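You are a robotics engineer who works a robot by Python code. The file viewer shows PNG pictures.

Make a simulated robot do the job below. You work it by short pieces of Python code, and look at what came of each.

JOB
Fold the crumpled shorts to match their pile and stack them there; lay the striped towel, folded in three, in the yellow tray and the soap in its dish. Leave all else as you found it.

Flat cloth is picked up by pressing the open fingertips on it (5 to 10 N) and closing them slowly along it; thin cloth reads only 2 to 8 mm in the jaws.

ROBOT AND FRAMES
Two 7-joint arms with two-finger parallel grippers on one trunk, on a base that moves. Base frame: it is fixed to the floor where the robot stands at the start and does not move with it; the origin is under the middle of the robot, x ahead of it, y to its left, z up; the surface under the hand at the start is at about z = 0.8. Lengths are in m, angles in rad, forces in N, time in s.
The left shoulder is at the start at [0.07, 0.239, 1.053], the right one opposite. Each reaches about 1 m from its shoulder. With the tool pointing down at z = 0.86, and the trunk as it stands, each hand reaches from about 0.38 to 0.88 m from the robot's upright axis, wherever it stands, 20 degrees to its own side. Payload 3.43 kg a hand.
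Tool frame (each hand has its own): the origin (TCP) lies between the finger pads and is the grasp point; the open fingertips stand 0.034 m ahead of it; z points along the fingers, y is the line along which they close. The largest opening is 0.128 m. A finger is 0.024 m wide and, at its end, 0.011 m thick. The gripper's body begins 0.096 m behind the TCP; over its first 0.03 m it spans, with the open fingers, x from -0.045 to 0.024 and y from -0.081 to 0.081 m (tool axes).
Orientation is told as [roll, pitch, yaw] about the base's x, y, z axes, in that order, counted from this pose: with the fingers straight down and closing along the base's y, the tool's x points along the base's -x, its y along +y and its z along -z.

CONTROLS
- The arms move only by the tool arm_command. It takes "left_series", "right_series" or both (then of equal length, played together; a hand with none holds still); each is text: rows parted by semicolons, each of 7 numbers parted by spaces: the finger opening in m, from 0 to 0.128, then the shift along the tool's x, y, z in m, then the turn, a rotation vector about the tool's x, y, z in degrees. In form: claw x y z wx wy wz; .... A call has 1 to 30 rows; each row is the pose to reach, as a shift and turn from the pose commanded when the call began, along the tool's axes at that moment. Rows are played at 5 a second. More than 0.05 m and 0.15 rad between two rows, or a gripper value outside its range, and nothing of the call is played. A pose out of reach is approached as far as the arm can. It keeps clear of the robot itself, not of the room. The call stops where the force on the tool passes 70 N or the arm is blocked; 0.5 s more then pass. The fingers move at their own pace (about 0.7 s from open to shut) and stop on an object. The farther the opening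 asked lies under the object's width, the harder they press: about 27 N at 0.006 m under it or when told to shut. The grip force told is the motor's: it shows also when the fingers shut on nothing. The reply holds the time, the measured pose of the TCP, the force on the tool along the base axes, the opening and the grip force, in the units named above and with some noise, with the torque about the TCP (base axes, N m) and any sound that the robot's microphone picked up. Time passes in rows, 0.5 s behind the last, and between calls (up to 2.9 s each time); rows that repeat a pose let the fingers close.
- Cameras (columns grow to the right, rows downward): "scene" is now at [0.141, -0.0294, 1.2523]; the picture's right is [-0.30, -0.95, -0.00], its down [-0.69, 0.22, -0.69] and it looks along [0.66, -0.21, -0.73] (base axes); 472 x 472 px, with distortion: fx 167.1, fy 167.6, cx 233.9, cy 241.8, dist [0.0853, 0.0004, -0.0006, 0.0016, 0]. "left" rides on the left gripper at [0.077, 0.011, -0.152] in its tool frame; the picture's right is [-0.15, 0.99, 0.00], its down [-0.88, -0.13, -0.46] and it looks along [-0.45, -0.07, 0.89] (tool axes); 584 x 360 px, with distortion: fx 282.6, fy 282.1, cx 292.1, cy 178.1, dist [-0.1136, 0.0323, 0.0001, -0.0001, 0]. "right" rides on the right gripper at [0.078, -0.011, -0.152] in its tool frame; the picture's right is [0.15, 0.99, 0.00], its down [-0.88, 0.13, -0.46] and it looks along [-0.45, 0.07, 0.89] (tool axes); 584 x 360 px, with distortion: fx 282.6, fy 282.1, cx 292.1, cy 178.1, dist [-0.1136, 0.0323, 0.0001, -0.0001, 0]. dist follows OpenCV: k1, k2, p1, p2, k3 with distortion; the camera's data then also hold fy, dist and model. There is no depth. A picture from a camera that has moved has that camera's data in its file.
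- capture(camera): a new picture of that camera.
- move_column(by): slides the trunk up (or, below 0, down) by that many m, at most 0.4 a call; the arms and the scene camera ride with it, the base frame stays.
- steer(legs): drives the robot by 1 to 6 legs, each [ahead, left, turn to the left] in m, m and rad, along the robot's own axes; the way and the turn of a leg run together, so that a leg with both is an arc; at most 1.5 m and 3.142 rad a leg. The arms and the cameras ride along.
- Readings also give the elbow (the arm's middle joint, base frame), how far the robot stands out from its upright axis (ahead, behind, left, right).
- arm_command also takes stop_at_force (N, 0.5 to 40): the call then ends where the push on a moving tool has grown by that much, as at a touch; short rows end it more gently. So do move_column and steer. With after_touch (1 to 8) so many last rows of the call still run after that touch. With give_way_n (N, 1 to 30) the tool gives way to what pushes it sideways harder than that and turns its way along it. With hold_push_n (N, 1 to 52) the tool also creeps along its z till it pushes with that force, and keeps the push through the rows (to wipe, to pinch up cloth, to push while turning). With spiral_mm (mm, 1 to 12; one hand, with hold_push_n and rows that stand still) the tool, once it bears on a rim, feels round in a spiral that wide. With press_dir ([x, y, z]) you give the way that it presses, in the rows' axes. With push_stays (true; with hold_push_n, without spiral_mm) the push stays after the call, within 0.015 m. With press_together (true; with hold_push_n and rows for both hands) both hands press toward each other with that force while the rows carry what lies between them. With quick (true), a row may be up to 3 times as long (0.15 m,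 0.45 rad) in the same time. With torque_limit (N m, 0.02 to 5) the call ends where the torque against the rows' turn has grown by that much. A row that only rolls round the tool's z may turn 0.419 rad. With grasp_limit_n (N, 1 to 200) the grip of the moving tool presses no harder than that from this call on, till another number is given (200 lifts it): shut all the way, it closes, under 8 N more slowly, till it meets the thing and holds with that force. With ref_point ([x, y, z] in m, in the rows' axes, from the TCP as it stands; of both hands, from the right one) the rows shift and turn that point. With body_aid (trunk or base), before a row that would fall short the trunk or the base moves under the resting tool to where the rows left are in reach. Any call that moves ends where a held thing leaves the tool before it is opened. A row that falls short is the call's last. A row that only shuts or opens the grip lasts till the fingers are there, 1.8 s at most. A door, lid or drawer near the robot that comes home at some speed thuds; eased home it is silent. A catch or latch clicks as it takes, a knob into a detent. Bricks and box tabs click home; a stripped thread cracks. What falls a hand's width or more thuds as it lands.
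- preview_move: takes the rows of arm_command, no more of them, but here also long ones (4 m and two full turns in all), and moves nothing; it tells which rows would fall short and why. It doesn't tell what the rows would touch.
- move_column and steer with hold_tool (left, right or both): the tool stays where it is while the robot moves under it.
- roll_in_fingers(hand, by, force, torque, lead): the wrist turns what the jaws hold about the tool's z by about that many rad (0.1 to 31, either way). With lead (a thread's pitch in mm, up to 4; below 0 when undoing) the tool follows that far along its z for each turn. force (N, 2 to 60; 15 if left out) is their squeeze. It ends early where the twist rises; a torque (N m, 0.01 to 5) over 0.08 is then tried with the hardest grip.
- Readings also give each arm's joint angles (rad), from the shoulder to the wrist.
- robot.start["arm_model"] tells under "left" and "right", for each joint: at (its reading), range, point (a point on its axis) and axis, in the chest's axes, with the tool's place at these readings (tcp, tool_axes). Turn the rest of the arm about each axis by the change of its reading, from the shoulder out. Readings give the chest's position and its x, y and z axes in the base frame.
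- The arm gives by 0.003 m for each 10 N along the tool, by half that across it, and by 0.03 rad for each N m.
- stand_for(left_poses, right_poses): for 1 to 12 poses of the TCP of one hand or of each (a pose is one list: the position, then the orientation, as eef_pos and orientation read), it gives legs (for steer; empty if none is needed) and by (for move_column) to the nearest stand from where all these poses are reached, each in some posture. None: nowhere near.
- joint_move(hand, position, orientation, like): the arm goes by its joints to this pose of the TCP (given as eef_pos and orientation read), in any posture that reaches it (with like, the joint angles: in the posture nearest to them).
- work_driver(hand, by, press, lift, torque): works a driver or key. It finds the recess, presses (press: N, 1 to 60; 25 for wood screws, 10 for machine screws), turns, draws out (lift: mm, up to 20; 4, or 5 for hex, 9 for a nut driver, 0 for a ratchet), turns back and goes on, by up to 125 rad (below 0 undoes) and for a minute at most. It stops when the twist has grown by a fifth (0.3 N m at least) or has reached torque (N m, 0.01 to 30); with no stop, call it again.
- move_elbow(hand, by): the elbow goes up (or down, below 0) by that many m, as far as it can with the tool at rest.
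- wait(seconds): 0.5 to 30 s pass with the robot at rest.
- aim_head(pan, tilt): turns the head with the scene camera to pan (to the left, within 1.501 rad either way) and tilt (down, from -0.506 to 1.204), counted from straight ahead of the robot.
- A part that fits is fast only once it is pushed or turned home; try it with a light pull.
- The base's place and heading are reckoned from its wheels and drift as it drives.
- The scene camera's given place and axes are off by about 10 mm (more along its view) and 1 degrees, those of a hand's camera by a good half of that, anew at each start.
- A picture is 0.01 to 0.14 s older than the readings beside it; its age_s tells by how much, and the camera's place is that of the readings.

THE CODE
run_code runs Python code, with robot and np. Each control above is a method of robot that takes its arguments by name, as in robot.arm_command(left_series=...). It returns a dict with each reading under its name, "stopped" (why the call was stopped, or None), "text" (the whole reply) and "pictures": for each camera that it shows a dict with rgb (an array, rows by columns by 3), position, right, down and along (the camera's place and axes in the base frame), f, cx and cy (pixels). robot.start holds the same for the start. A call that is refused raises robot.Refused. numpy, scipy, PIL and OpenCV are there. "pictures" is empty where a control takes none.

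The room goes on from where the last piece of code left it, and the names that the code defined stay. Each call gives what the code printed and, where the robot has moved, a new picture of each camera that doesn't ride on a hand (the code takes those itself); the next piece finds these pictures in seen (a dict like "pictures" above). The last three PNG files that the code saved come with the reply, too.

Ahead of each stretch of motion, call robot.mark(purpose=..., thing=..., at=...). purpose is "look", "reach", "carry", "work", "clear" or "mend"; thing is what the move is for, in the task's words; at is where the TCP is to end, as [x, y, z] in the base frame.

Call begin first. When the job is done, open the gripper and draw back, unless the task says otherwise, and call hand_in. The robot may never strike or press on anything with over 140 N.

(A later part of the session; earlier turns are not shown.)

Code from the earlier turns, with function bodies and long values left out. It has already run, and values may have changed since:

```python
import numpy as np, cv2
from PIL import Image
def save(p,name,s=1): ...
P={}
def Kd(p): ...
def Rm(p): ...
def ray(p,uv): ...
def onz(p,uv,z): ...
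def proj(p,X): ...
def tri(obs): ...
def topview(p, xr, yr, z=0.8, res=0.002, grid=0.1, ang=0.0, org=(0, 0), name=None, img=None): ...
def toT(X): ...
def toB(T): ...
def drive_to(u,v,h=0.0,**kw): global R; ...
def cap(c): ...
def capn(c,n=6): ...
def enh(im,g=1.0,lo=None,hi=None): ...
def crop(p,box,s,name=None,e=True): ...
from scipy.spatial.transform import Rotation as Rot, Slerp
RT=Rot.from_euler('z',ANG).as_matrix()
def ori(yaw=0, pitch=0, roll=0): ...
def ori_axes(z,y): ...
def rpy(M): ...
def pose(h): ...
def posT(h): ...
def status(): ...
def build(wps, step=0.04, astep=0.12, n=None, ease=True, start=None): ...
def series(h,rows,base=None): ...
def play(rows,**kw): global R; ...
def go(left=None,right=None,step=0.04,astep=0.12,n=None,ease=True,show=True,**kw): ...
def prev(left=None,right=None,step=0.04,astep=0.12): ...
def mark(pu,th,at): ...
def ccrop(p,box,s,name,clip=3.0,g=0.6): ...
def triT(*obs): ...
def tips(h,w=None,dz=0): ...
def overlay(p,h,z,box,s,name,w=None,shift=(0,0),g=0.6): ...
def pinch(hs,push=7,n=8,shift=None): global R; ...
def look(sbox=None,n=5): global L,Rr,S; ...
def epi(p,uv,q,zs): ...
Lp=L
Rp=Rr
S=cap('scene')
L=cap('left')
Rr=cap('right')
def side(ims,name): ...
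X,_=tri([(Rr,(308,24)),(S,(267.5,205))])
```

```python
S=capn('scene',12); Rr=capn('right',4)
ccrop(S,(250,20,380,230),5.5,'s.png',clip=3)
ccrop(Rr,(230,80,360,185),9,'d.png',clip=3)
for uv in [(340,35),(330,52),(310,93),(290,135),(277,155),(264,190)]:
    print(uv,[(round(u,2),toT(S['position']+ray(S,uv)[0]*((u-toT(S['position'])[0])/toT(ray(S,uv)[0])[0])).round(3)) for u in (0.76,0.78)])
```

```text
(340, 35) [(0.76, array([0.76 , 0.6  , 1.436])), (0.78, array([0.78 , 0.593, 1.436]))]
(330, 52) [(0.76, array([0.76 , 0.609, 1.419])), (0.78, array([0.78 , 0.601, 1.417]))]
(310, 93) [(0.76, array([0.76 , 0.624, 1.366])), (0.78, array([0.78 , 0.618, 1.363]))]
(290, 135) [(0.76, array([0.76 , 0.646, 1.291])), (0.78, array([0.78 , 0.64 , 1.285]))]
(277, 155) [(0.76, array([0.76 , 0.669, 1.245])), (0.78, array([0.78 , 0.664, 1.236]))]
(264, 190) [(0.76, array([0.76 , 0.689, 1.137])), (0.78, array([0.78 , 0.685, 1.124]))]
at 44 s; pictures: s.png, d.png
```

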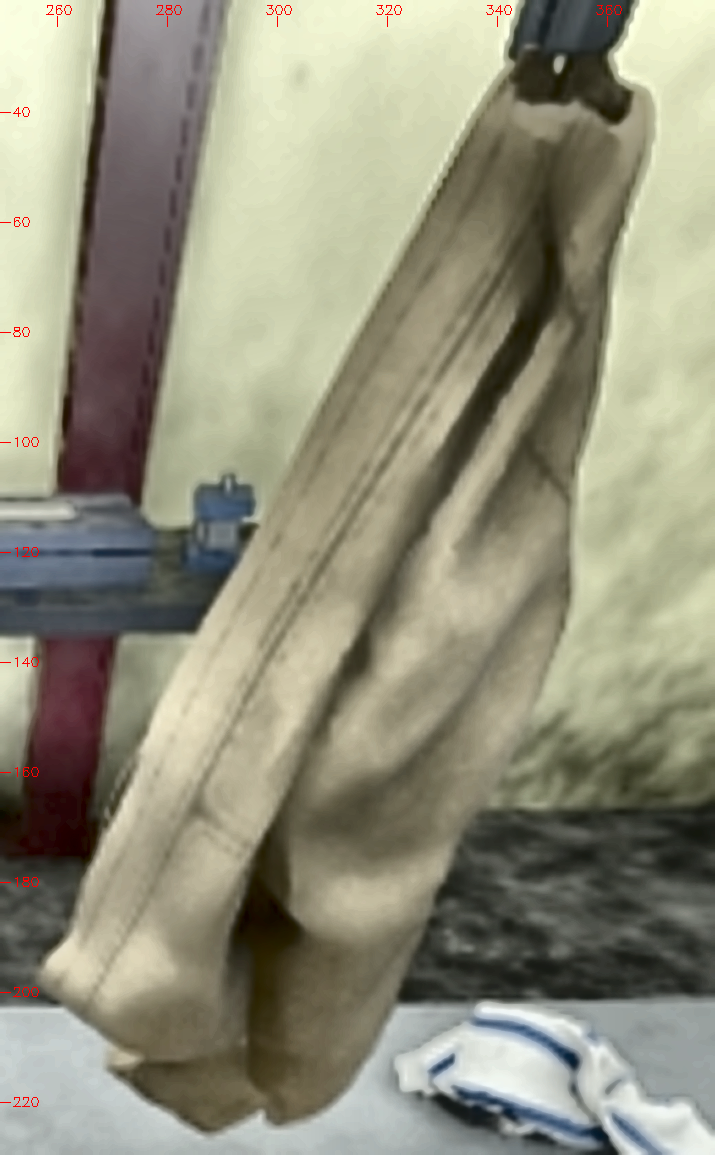

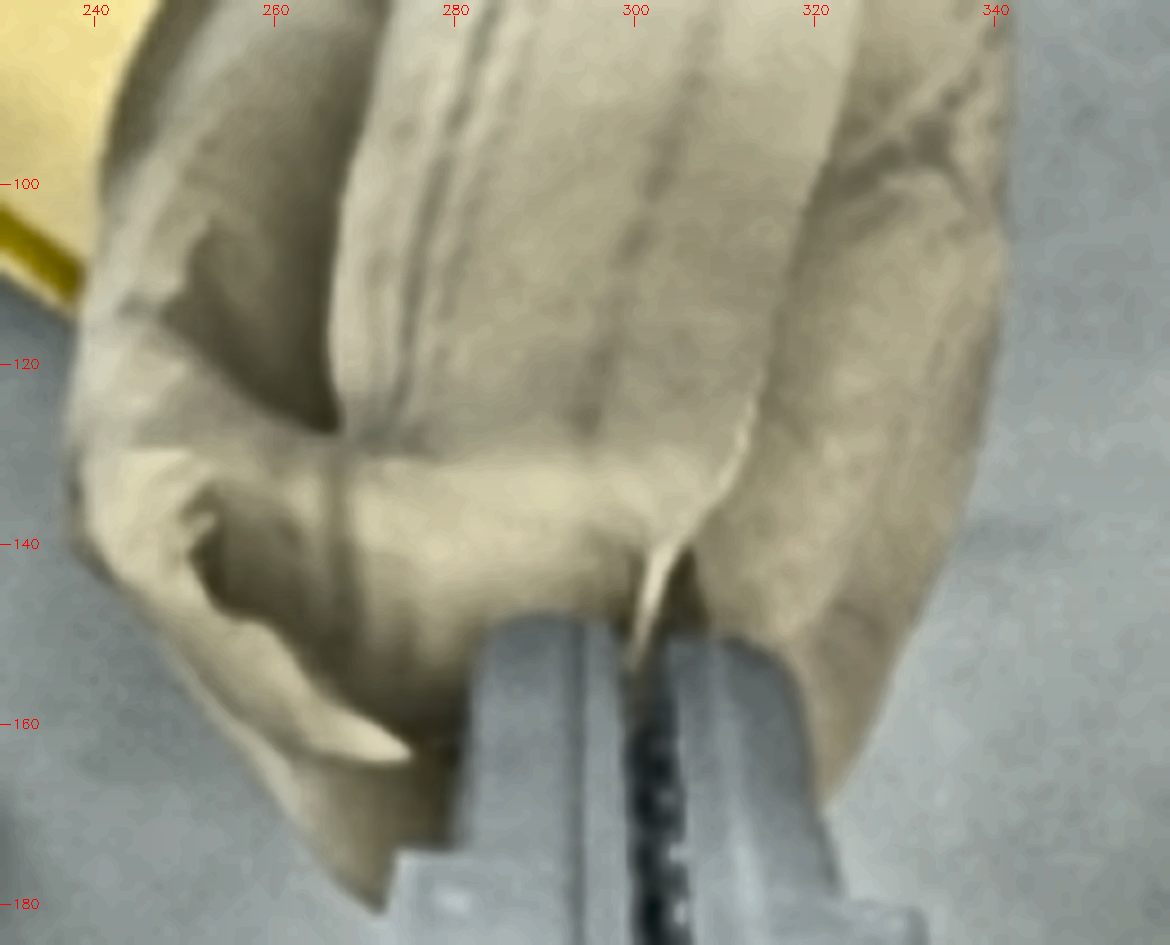

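```python
mark('reach','other waist corner of the shorts',[0.645,0.79,1.145])
go(right=[([0.785,0.58,1.475],ori(0),0)],left=[([0.635,0.80,1.145],ori(-74,-75),0.07)],step=0.02,astep=0.07)
R=robot.wait(seconds=2)
look((150,0,400,290),n=1)
ccrop(L,(200,20,400,260),4.5,'l.png',clip=2)
```

```text
t 48.9 stopped None
left [0.6337 0.8    1.145 ] rpy [  0.2 -75.1 -74.2] w 0.07 gf 0.0 F [-3.3  1.3  2.7] q [1.492, 0.902, -1.618, 2.295, 0.991, -0.237, 0.483] elb [0.48 1.34 1.23]
right [0.7833 0.5791 1.4743] rpy [-0.1  0.  -0.3] w 0.0018 gf 27.2 F [ 0.5 -0.7 -2. ] q [2.389, 0.175, -2.208, 0.602, -0.763, 2.0, -2.796] elb [0.49 0.5  1.55]
  >> left joints allow a turn about the tool's z of: [5.934, -2.967]
  >> right joints allow a turn about the tool's z of: [5.76, -0.175]
at 51 s; pictures: scene, r.png, s.png, l.png
```

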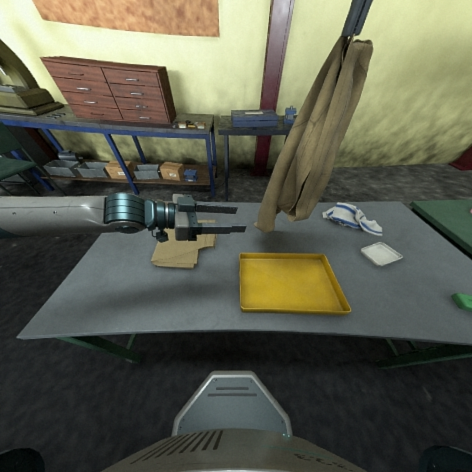

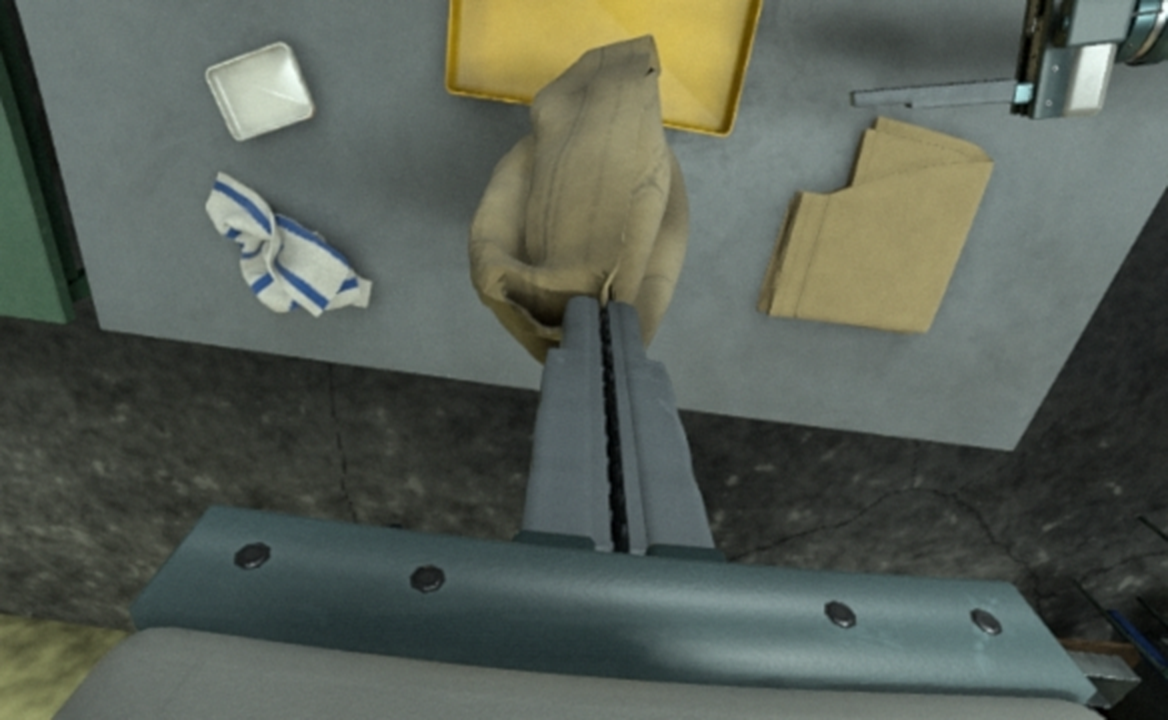

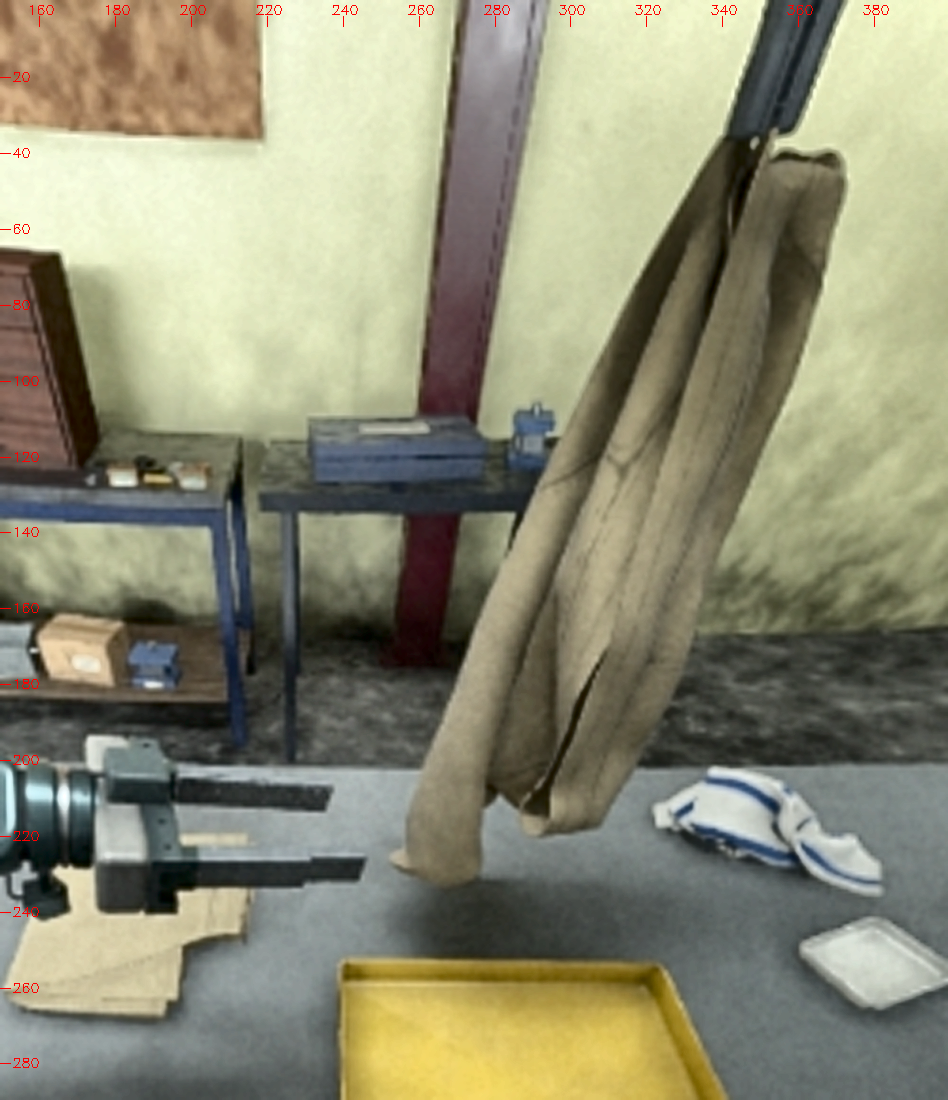

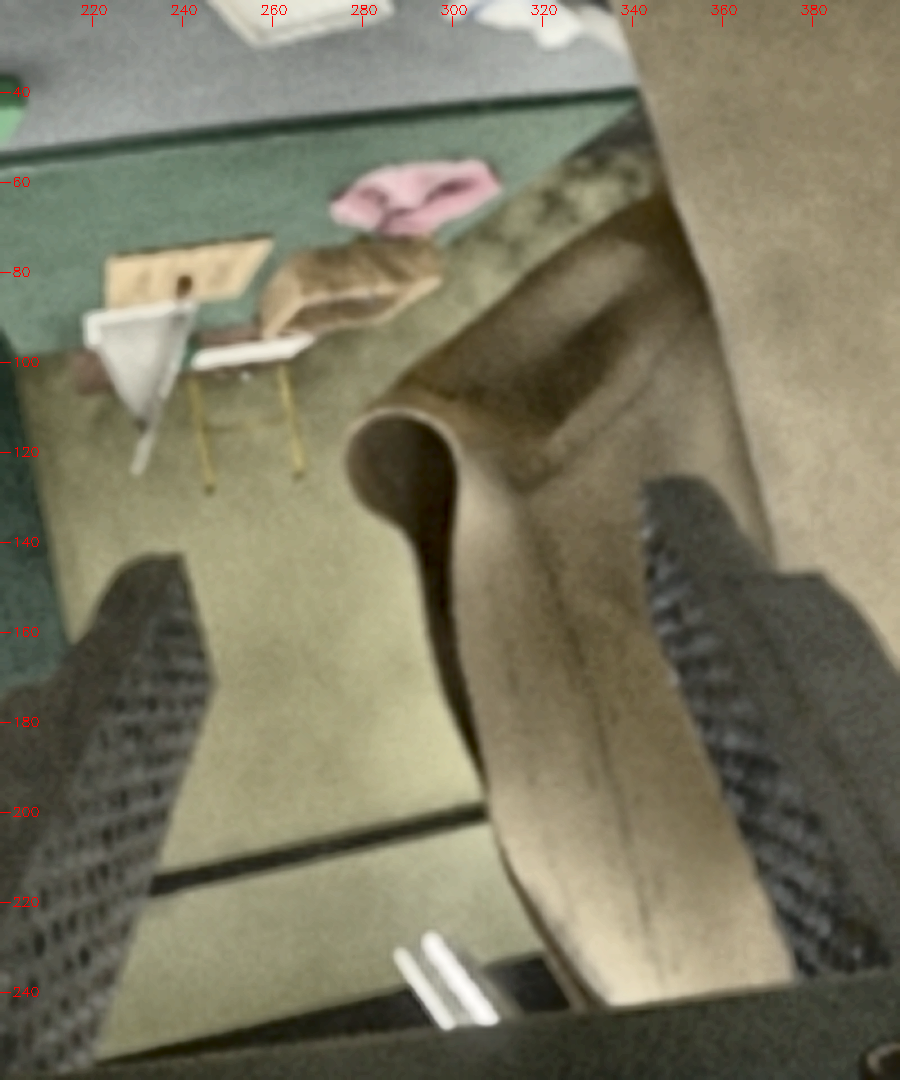

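```python
S=cap('scene');L=cap('left');Rr=cap('right')
ccrop(L,(230,50,400,260),5,'l.png',clip=2)
ccrop(Rr,(230,0,360,180),6,'d.png',clip=3)
ccrop(capn('scene',8),(250,90,360,240),7.5,'s.png',clip=3)
print(triT((Rr,(326,18)),(L,(288,111))),triT((S,(291,218)),(L,(288,111))))
```

```text
(array([0.6728, 0.6215, 1.1004]), array([0.0066, 0.0066])) (array([0.6777, 0.6077, 1.0945]), array([0.0072, 0.0072]))
at 56 s; pictures: l.png, d.png, s.png
```

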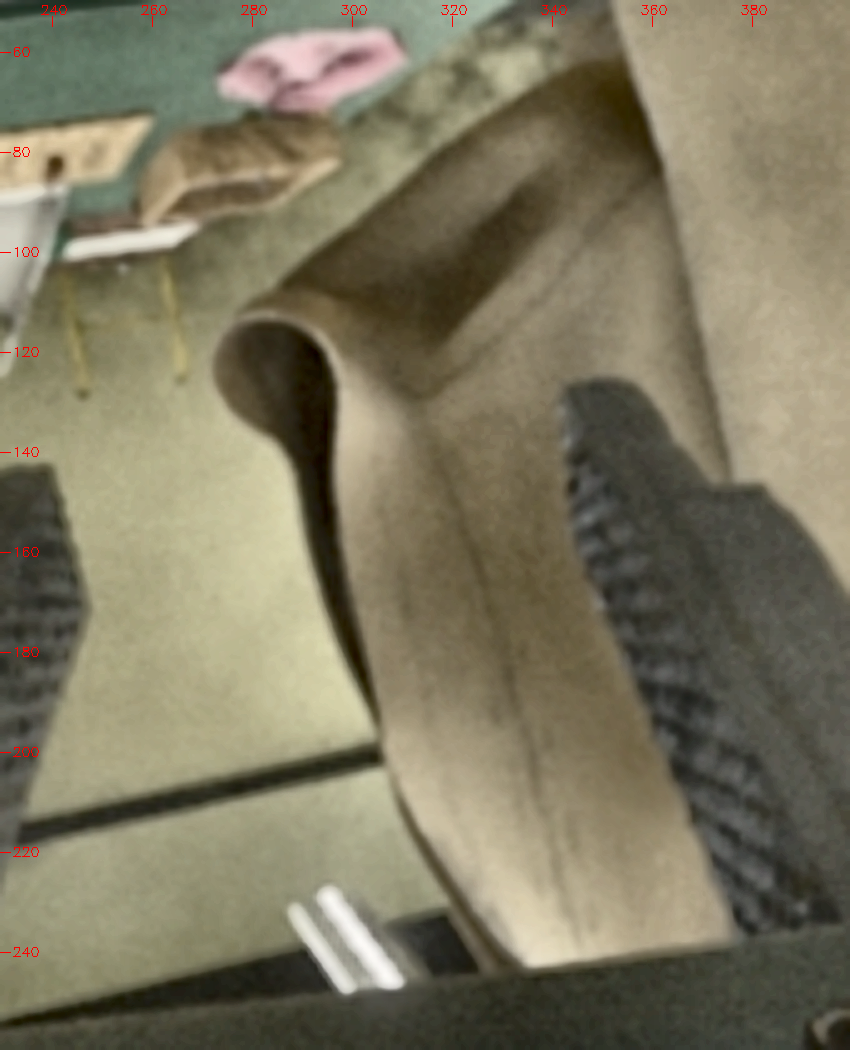

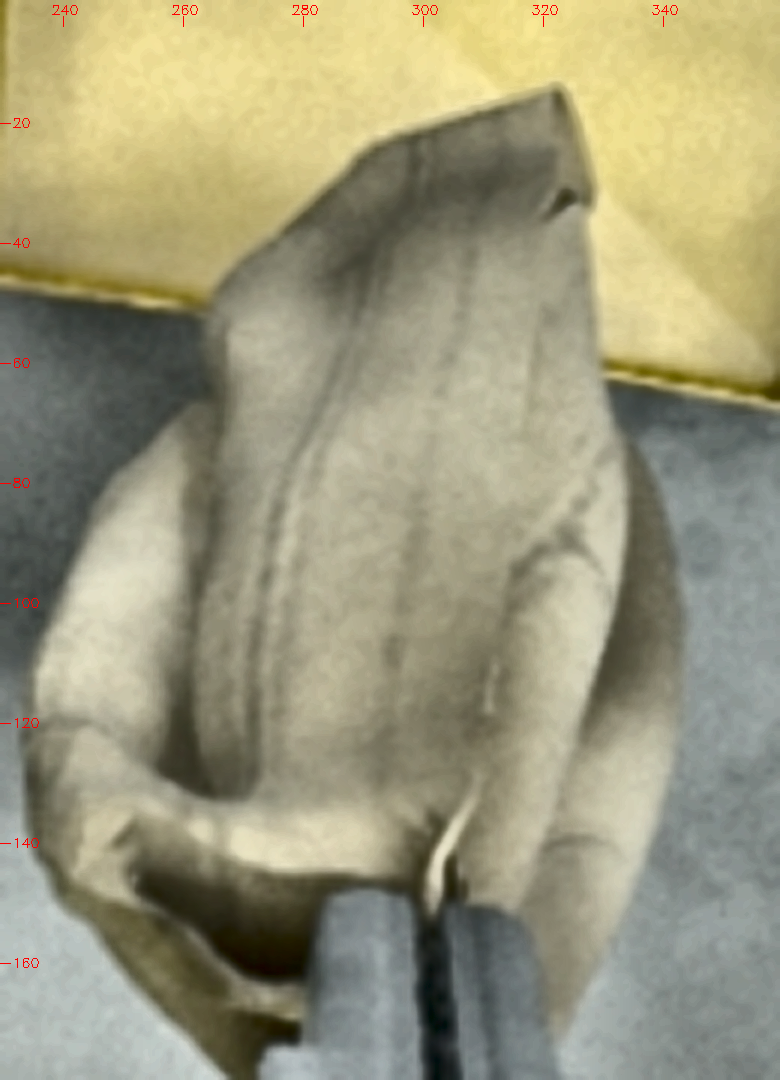

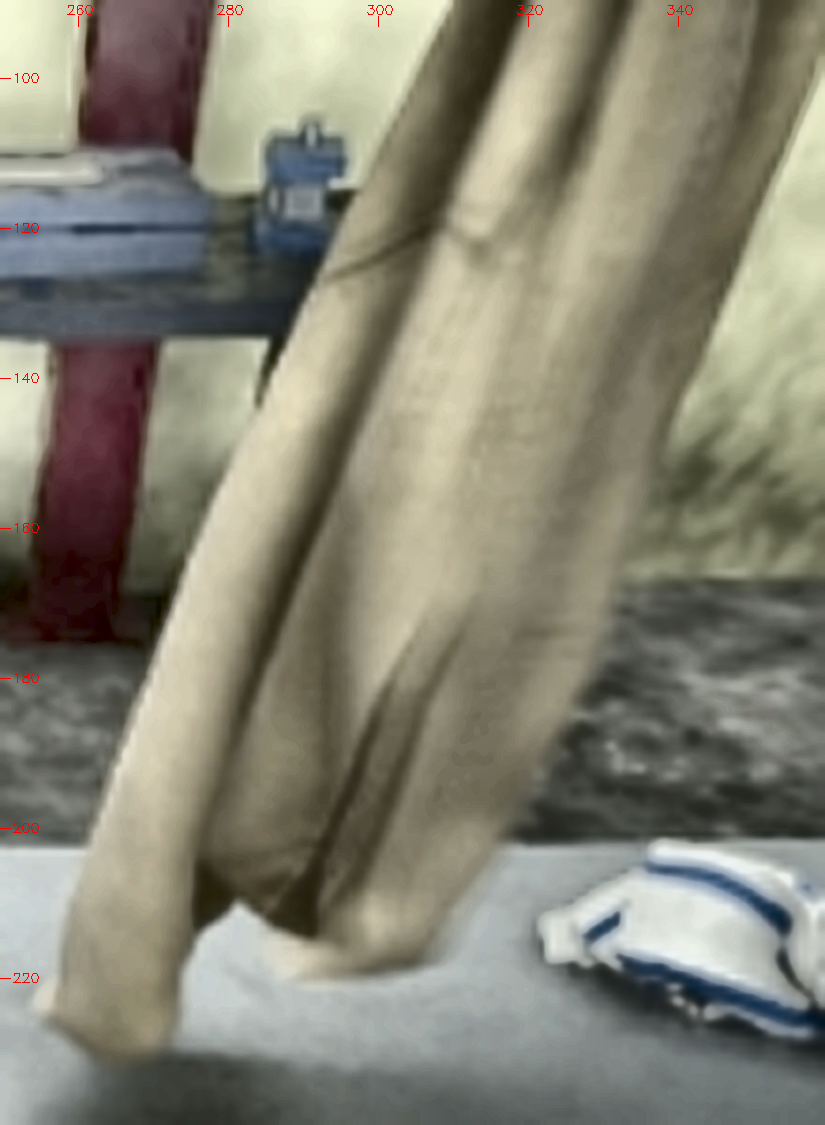

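```python
R=robot.wait(seconds=6)
ims=[];LL=[];RR=[]
for i in range(6):
    l=cap('left'); r_=cap('right'); LL.append(l); RR.append(r_)
    ims.append(crop(l,(255,90,335,190),2.6))
side(ims,'c.png')
side([crop(q,(285,0,345,60),3.5) for q in RR],'d.png')
L=LL[-1];Rr=RR[-1]
ccrop(L,(250,80,370,200),8,'l.png',clip=2)
print(robot.wait(seconds=0.5)['t'],R['t'])
```

```text
64.3 62.9
at 64 s; pictures: scene, c.png, d.png, l.png
```

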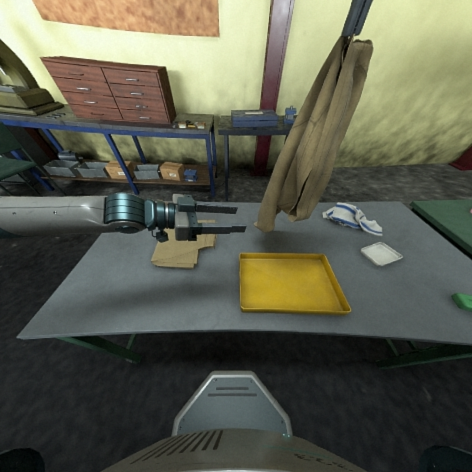

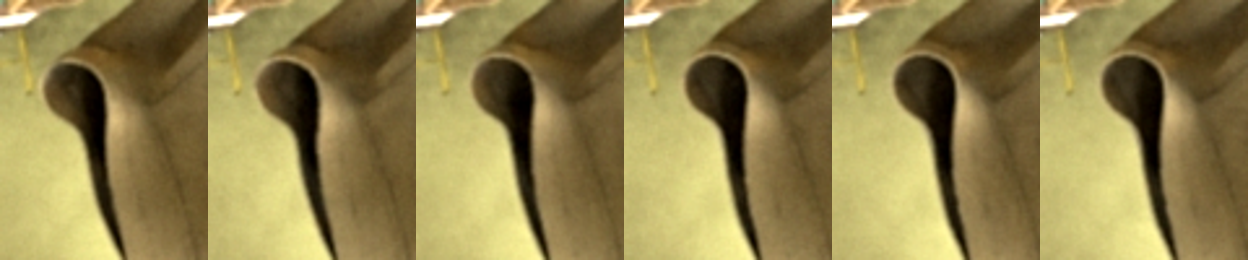

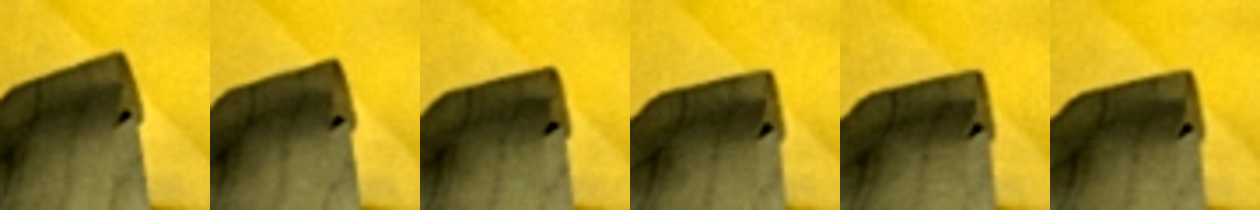

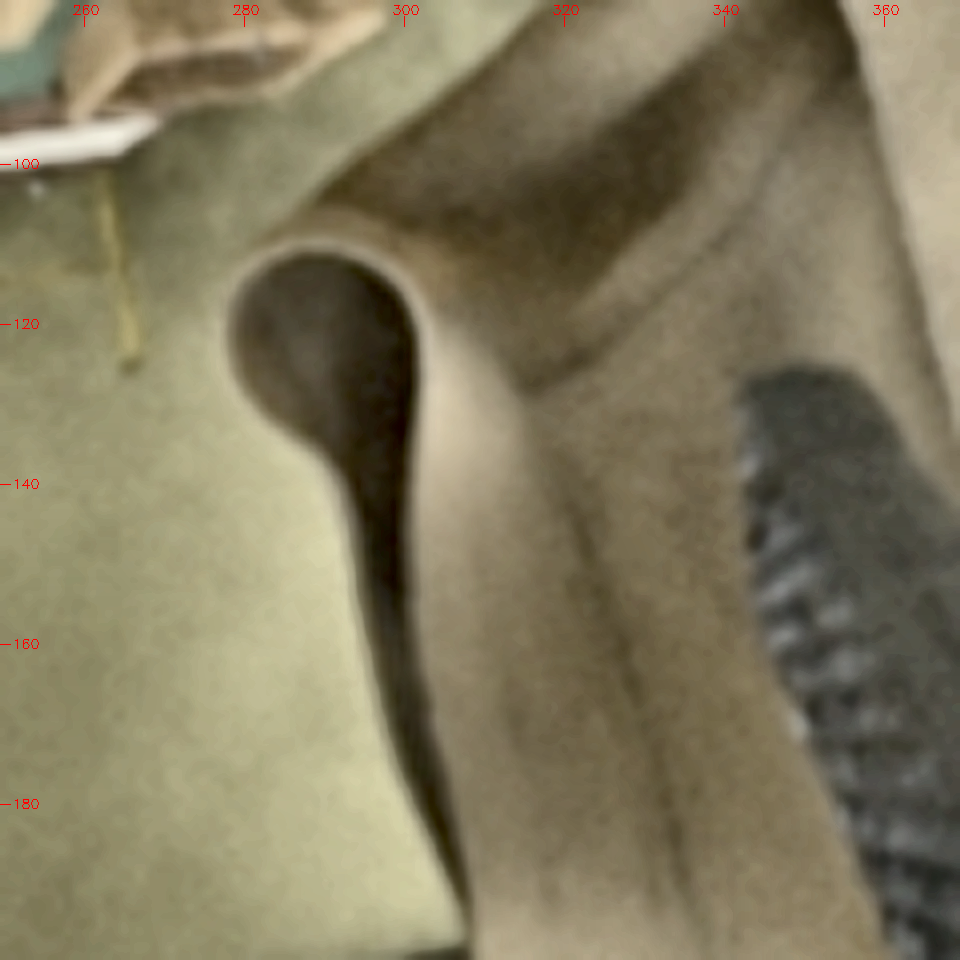

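```python
T=tips('left'); print(proj(L,T[0]),proj(L,T[1]))
for a,b in [((278,121),(324,20)),((302,122),(327,37)),((290,122),(325.5,28))]:
    print(triT((L,a),(Rr,b)))
print('fold axis',toT(onz(Rr,[(324,20),(301,25)],1.105)))
print('seam/band',toT(onz(L,[(315,129)],1.11)))
ccrop(L,(200,100,400,200),6,'l.png',clip=2)
```

```text
[[247.4938 177.8282]
 [240.2033 147.9717]
 [225.2139 150.1652]
 [233.1914 179.7437]] [[341.6671 165.3108]
 [339.2263 134.0936]
 [355.0404 131.9756]
 [356.6867 163.3296]]
(array([0.6686, 0.616 , 1.1102]), array([0.0021, 0.0021]))
(array([0.6951, 0.6252, 1.1157]), array([0.0008, 0.0008]))
(array([0.6815, 0.6204, 1.1136]), array([0.0011, 0.0011]))
fold axis [[0.6703 0.6168 1.105 ]
 [0.6836 0.5802 1.105 ]]
seam/band [[0.6034 0.9506 1.11  ]]
at 64 s; pictures: l.png
```

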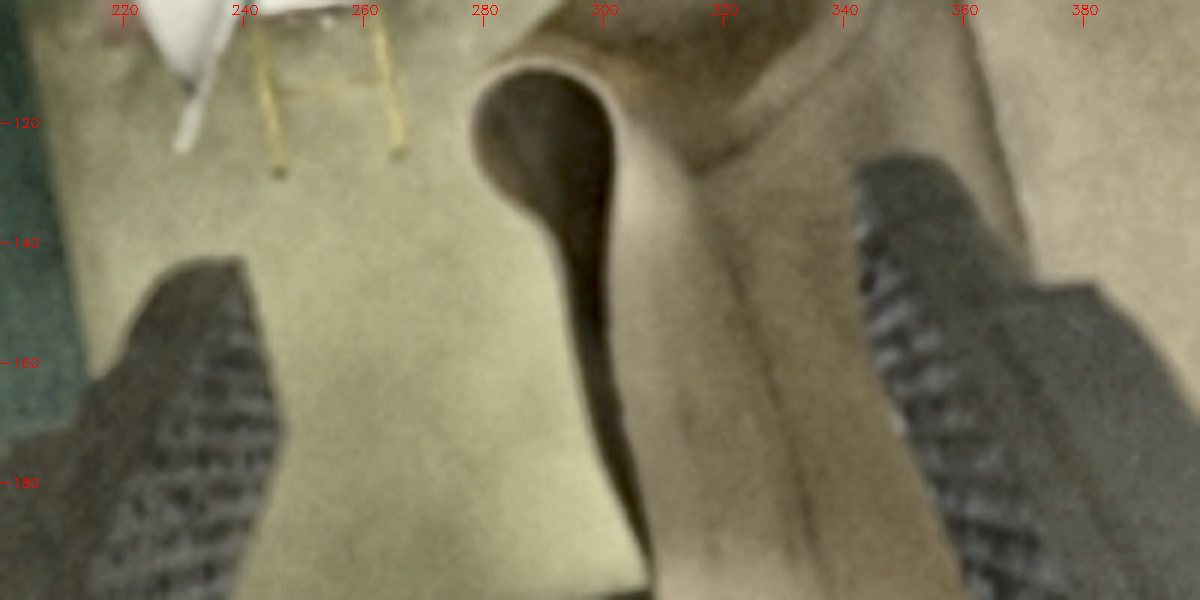

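```python
from scipy.optimize import least_squares
def corr(p,x):
    q=dict(p); Rc=Rm(p); q['position']=p['position']+x[:3]@Rc
    Rn=Rot.from_rotvec(x[3:]).as_matrix()@Rc; q['right'],q['down'],q['along']=Rn; return q
def toolcam(h):
    p=dict(P[h]); t=np.array(robot.start[h+'_eef_pos']); 
    c={'left':([0.077,0.011,-0.152]),'right':([0.078,-0.011,-0.152])}[h]
    q=cap(h); tp,M=pose(h)
    q['position']=M.T@(q['position']-tp)
    for k in ('right','down','along'): q[k]=M.T@q[k]
    return q
obs={'left':[(-1,.128,.012,201,149.5),(-1,.128,-.012,209.5,176),(1,.128,.012,384.5,122),(1,.128,-.012,384.5,152),(-1,.07,.012,239.5,142.5),(-1,.07,-.012,246.5,171),(1,.07,.012,342,128)],
     'right':[(-1,.128,.012,211.5,139),(-1,.128,-.012,211.5,168),(1,.128,.012,387,162),(1,.128,-.012,379,188),(-1,.054,.012,261.5,145),(1,.054,.012,338.5,155),(1,.054,-.012,333,183)]}
CAL={'scene':np.zeros(6)}
for h in obs:
    q=toolcam(h); o=np.array(obs[h]); X=np.c_[o[:,2],o[:,0]*o[:,1]/2,np.full(len(o),0.034)]
    f=lambda x: np.r_[((proj(corr(q,x),X)-o[:,3:])/1.0).ravel(),x[:3]/0.004,x[3:]/0.009]
    s=least_squares(f,np.zeros(6)); CAL[h]=s.x; print(h,s.x,(proj(q,X)-o[:,3:]).round(1).tolist(),s.fun[:-6].round(1))
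def cap(c): return corr(robot.capture(camera=c)['pictures'][c],CAL[c])
Lc=corr(L,CAL['left']); Rc=corr(Rr,CAL['right'])
print(triT((Lc,(287,122)),(Rc,(324,26))))
```

```text
left [-0.0005  0.0026  0.0042  0.0075  0.0016 -0.0023] [[0.2, 4.2], [0.7, 6.8], [-3.6, 6.6], [-3.3, 8.1], [0.7, 5.5], [1.0, 6.8], [-2.8, 6.1]] [-0.6 -1.8  0.3  1.5 -0.6 -0.7 -0.3  1.8  0.7 -0.9  1.2  1.3 -0.6 -0.9]
right [-0.0043 -0.0051 -0.0037 -0.0026  0.0081 -0.0079] [[-9.9, -10.2], [-10.1, -7.8], [-6.1, -8.2], [-7.0, -5.2], [-6.9, -9.2], [-7.6, -8.5], [-8.8, -6.6]] [-0.2 -0.8 -0.6  0.7  0.4 -1.  -0.3  1.3  1.8 -0.3 -0.2 -0.6 -1.3  0.6]
(array([0.6755, 0.6107, 1.119 ]), array([0.0015, 0.0015]))
at 67 s; pictures: none, as the robot has not moved
```

```python
def axesT(M): return RT.T@M
Mg=ori(-70,-78); A=axesT(Mg); C=np.array([0.676,0.611,1.120]); w=0.034
tcp=C+A[:,1]*(w/2+0.0055)-A[:,2]*(0.034+0.03)
mark('reach','other waist corner of the shorts',tcp+A[:,2]*0.065)
go(left=[(tcp,Mg,w)],step=0.03)
LL=[];RR=[]
for i in range(8): LL.append(cap('left')); RR.append(cap('right'))
L=LL[-1];Rr=RR[-1];S=cap('scene')
side([crop(q,(230,100,330,220),3) for q in LL[::2]],'c.png')
ccrop(L,(200,60,380,240),6,'l.png',clip=2); ccrop(Rr,(260,0,440,120),6,'r.png',clip=2)
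```

```text
t 69.3 stopped None
left [0.6757 0.6769 1.1329] rpy [  0.2 -77.7 -70.5] w 0.0339 gf 0.1 F [-4.1  1.8  2.8] q [1.241, 0.552, -1.365, 2.135, 0.661, -0.492, 0.686] elb [0.55 1.23 1.14]
right [0.7837 0.5784 1.4739] rpy [-0.1  0.  -0.3] w 0.0018 gf 27.6 F [ 0.2 -0.5 -2.4] q [2.389, 0.175, -2.208, 0.604, -0.763, 2.0, -2.796] elb [0.49 0.5  1.55]
  >> left joints allow a turn about the tool's z of: [5.934, -3.316]
at 71 s; pictures: scene, c.png, l.png, r.png
```

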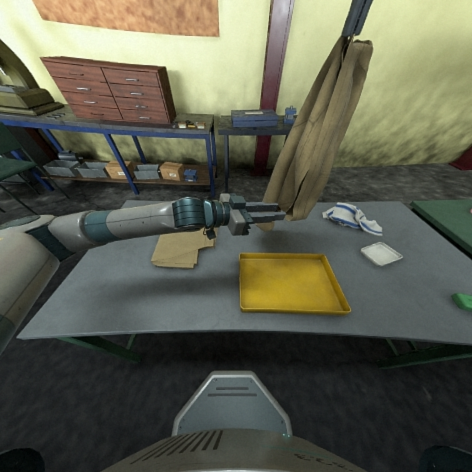

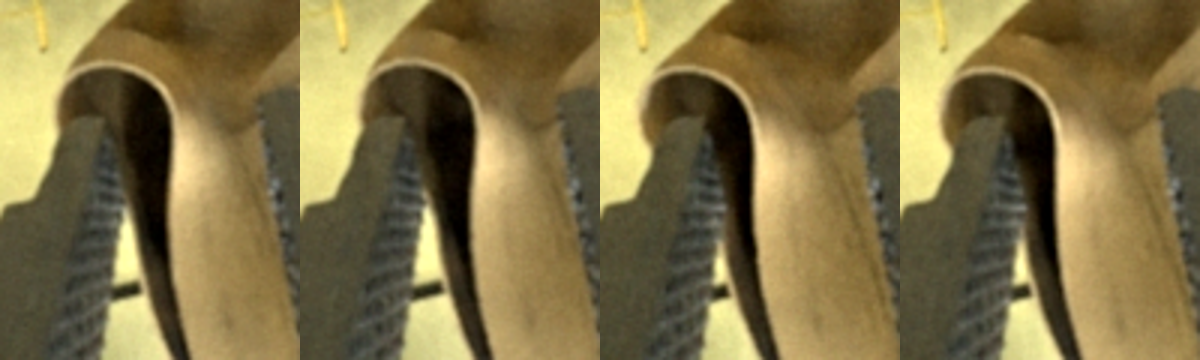

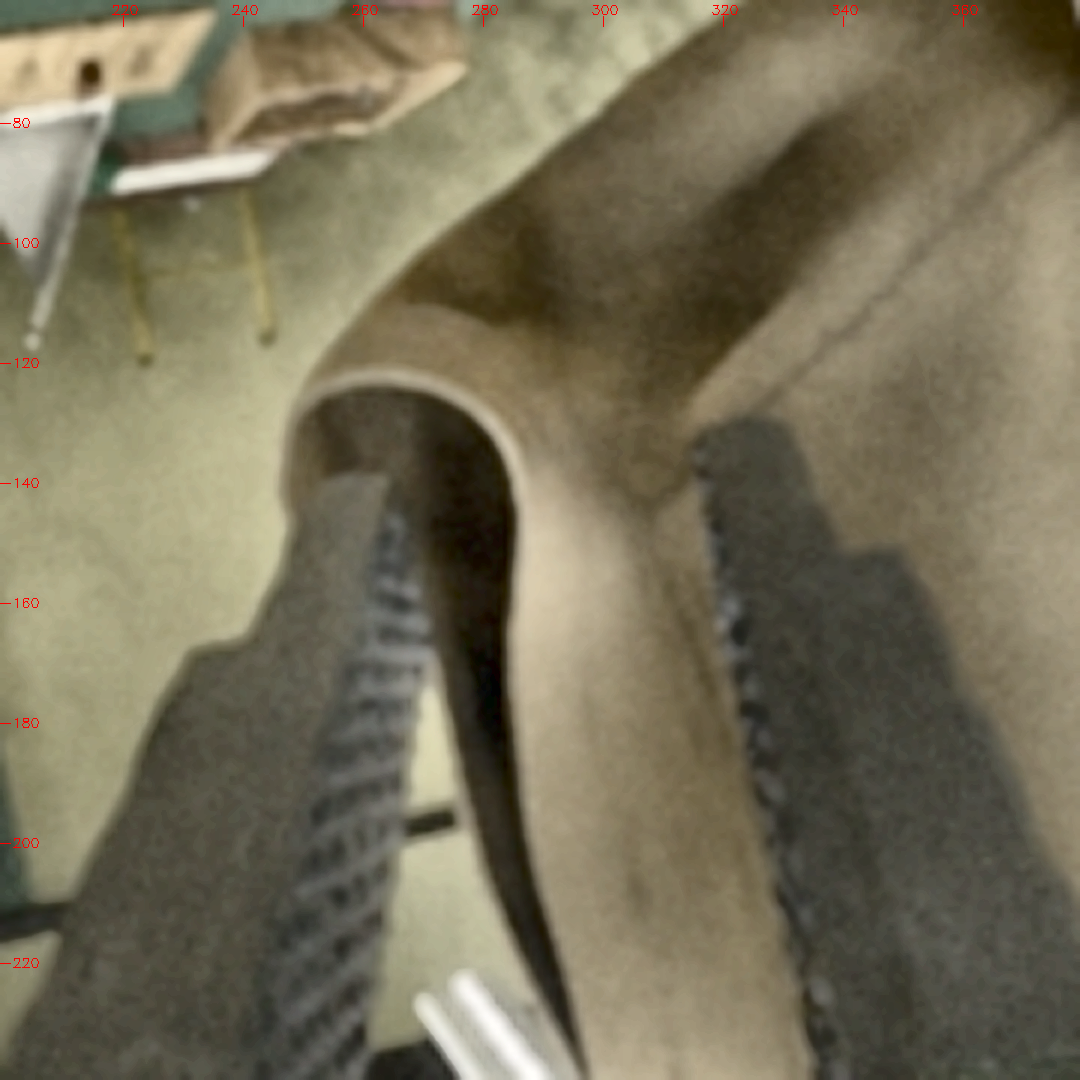

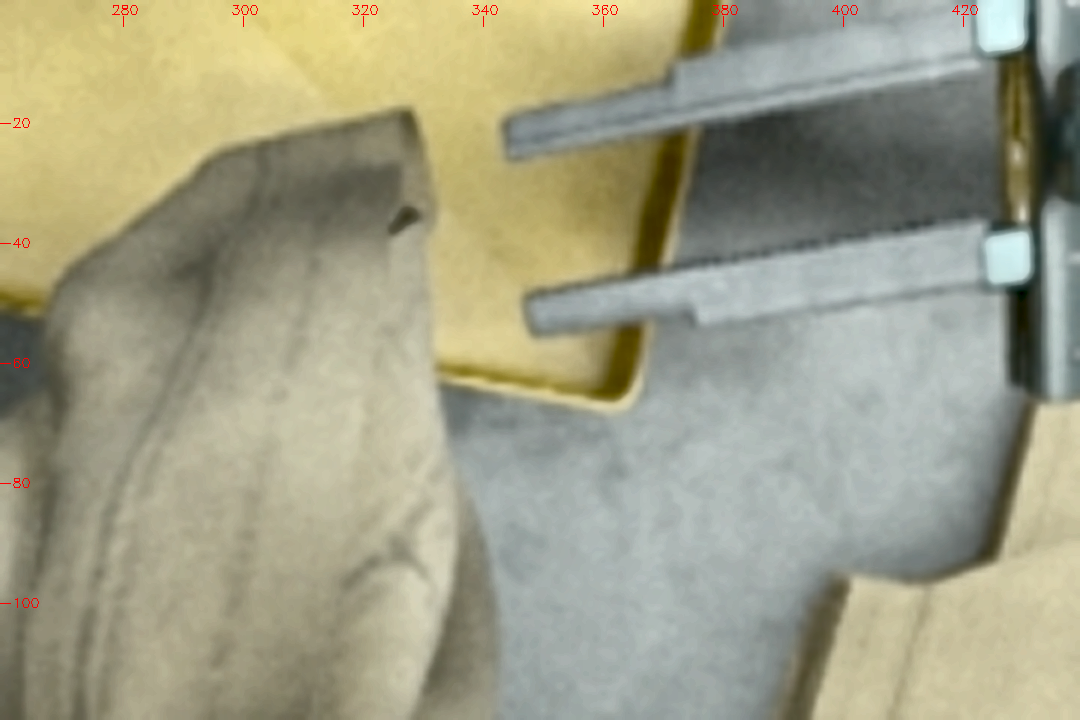

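```python
p0=posT('left'); A=axesT(pose('left')[1])
go(left=[(p0+A[:,1]*0.006+A[:,2]*0.012,None,0.034),(p0+A[:,1]*0.006+A[:,2]*0.058-A[:,0]*0.001,None,0.034)],step=0.012,ease=False)
L=cap('left');Rr=cap('right')
ccrop(L,(200,60,380,240),6,'l.png',clip=2); ccrop(Rr,(240,0,420,120),6,'r.png',clip=2)
```

```text
t 73.1 stopped None
left [0.7013 0.6256 1.1214] rpy [  0.2 -77.7 -70.5] w 0.0339 gf 0.0 F [-4.1  2.   3.1] q [1.237, 0.422, -1.377, 1.991, 0.651, -0.48, 0.663] elb [0.57 1.17 1.13]
right [0.7837 0.5779 1.4738] rpy [-0.1  0.  -0.3] w 0.0018 gf 26.7 F [-0.1 -0.1 -2.3] q [2.391, 0.176, -2.208, 0.606, -0.761, 2.0, -2.794] elb [0.49 0.5  1.55]
  >> left joints allow a turn about the tool's z of: [5.934, -3.316]
at 73 s; pictures: scene, l.png, r.png
```

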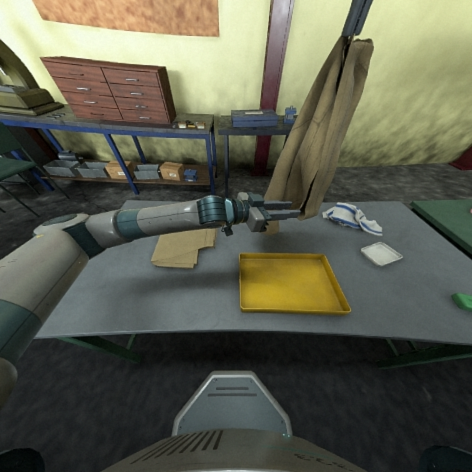

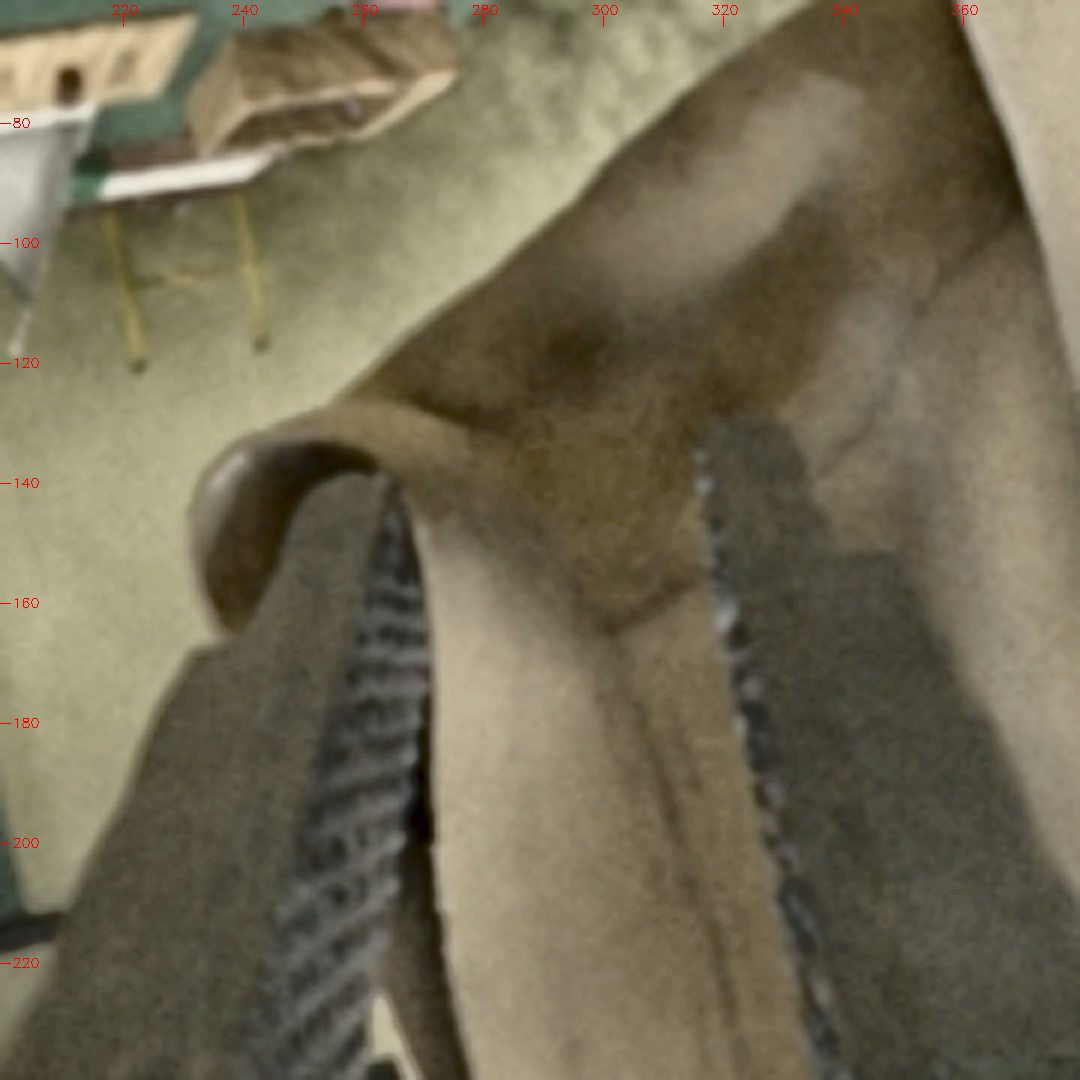

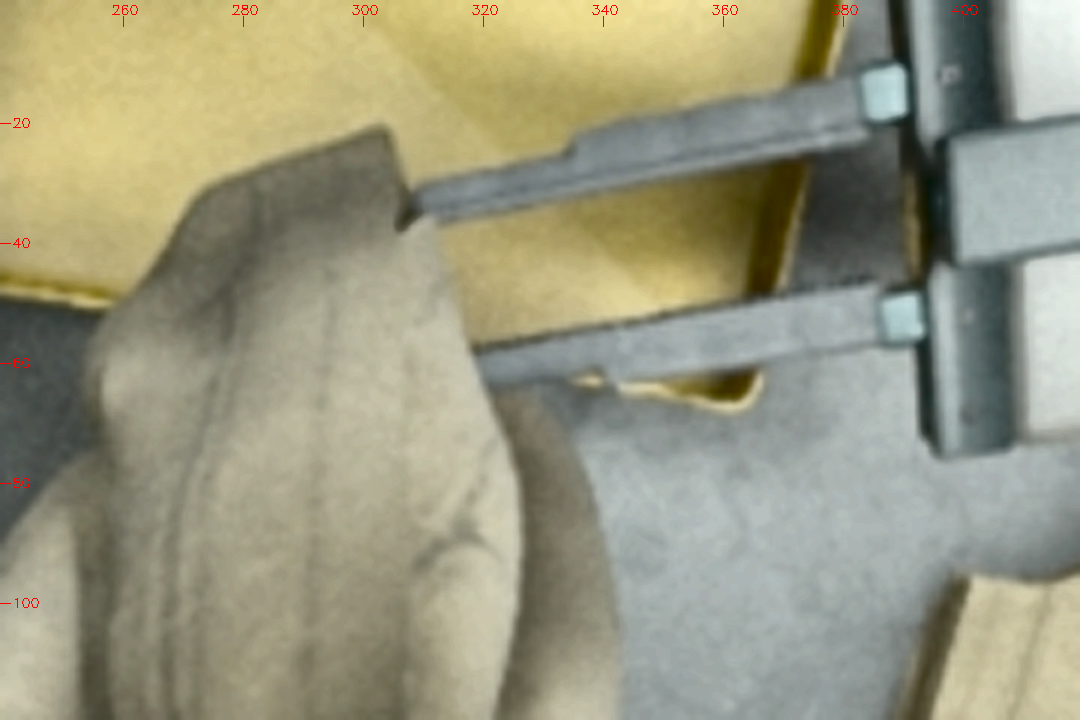

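```python
p0=posT('left'); A=axesT(pose('left')[1])
mark('mend','other waist corner of the shorts',p0-A[:,1]*0.009)
go(left=[(p0-A[:,1]*0.006+A[:,0]*0.006-A[:,2]*0.012,None,0.034),(p0-A[:,1]*0.008+A[:,0]*0.002-A[:,2]*0.024,None,0.034)],step=0.007,ease=False)
L=cap('left');Rr=cap('right')
ccrop(L,(200,60,380,240),6,'l.png',clip=2); ccrop(Rr,(240,0,420,120),6,'r.png',clip=2)
```

```text
t 75.1 stopped None
left [0.6857 0.6458 1.1249] rpy [  0.2 -77.7 -70.4] w 0.0339 gf 0.0 F [-3.7  1.3  2.5] q [1.222, 0.471, -1.36, 2.065, 0.642, -0.506, 0.674] elb [0.56 1.19 1.12]
right [0.7836 0.5783 1.4739] rpy [-0.1  0.  -0.3] w 0.0018 gf 27.1 F [-0.2 -0.5 -2.4] q [2.389, 0.175, -2.208, 0.606, -0.763, 2.0, -2.794] elb [0.49 0.5  1.55]
  >> left joints allow a turn about the tool's z of: [5.934, -3.316]
at 75 s; pictures: scene, l.png, r.png
```

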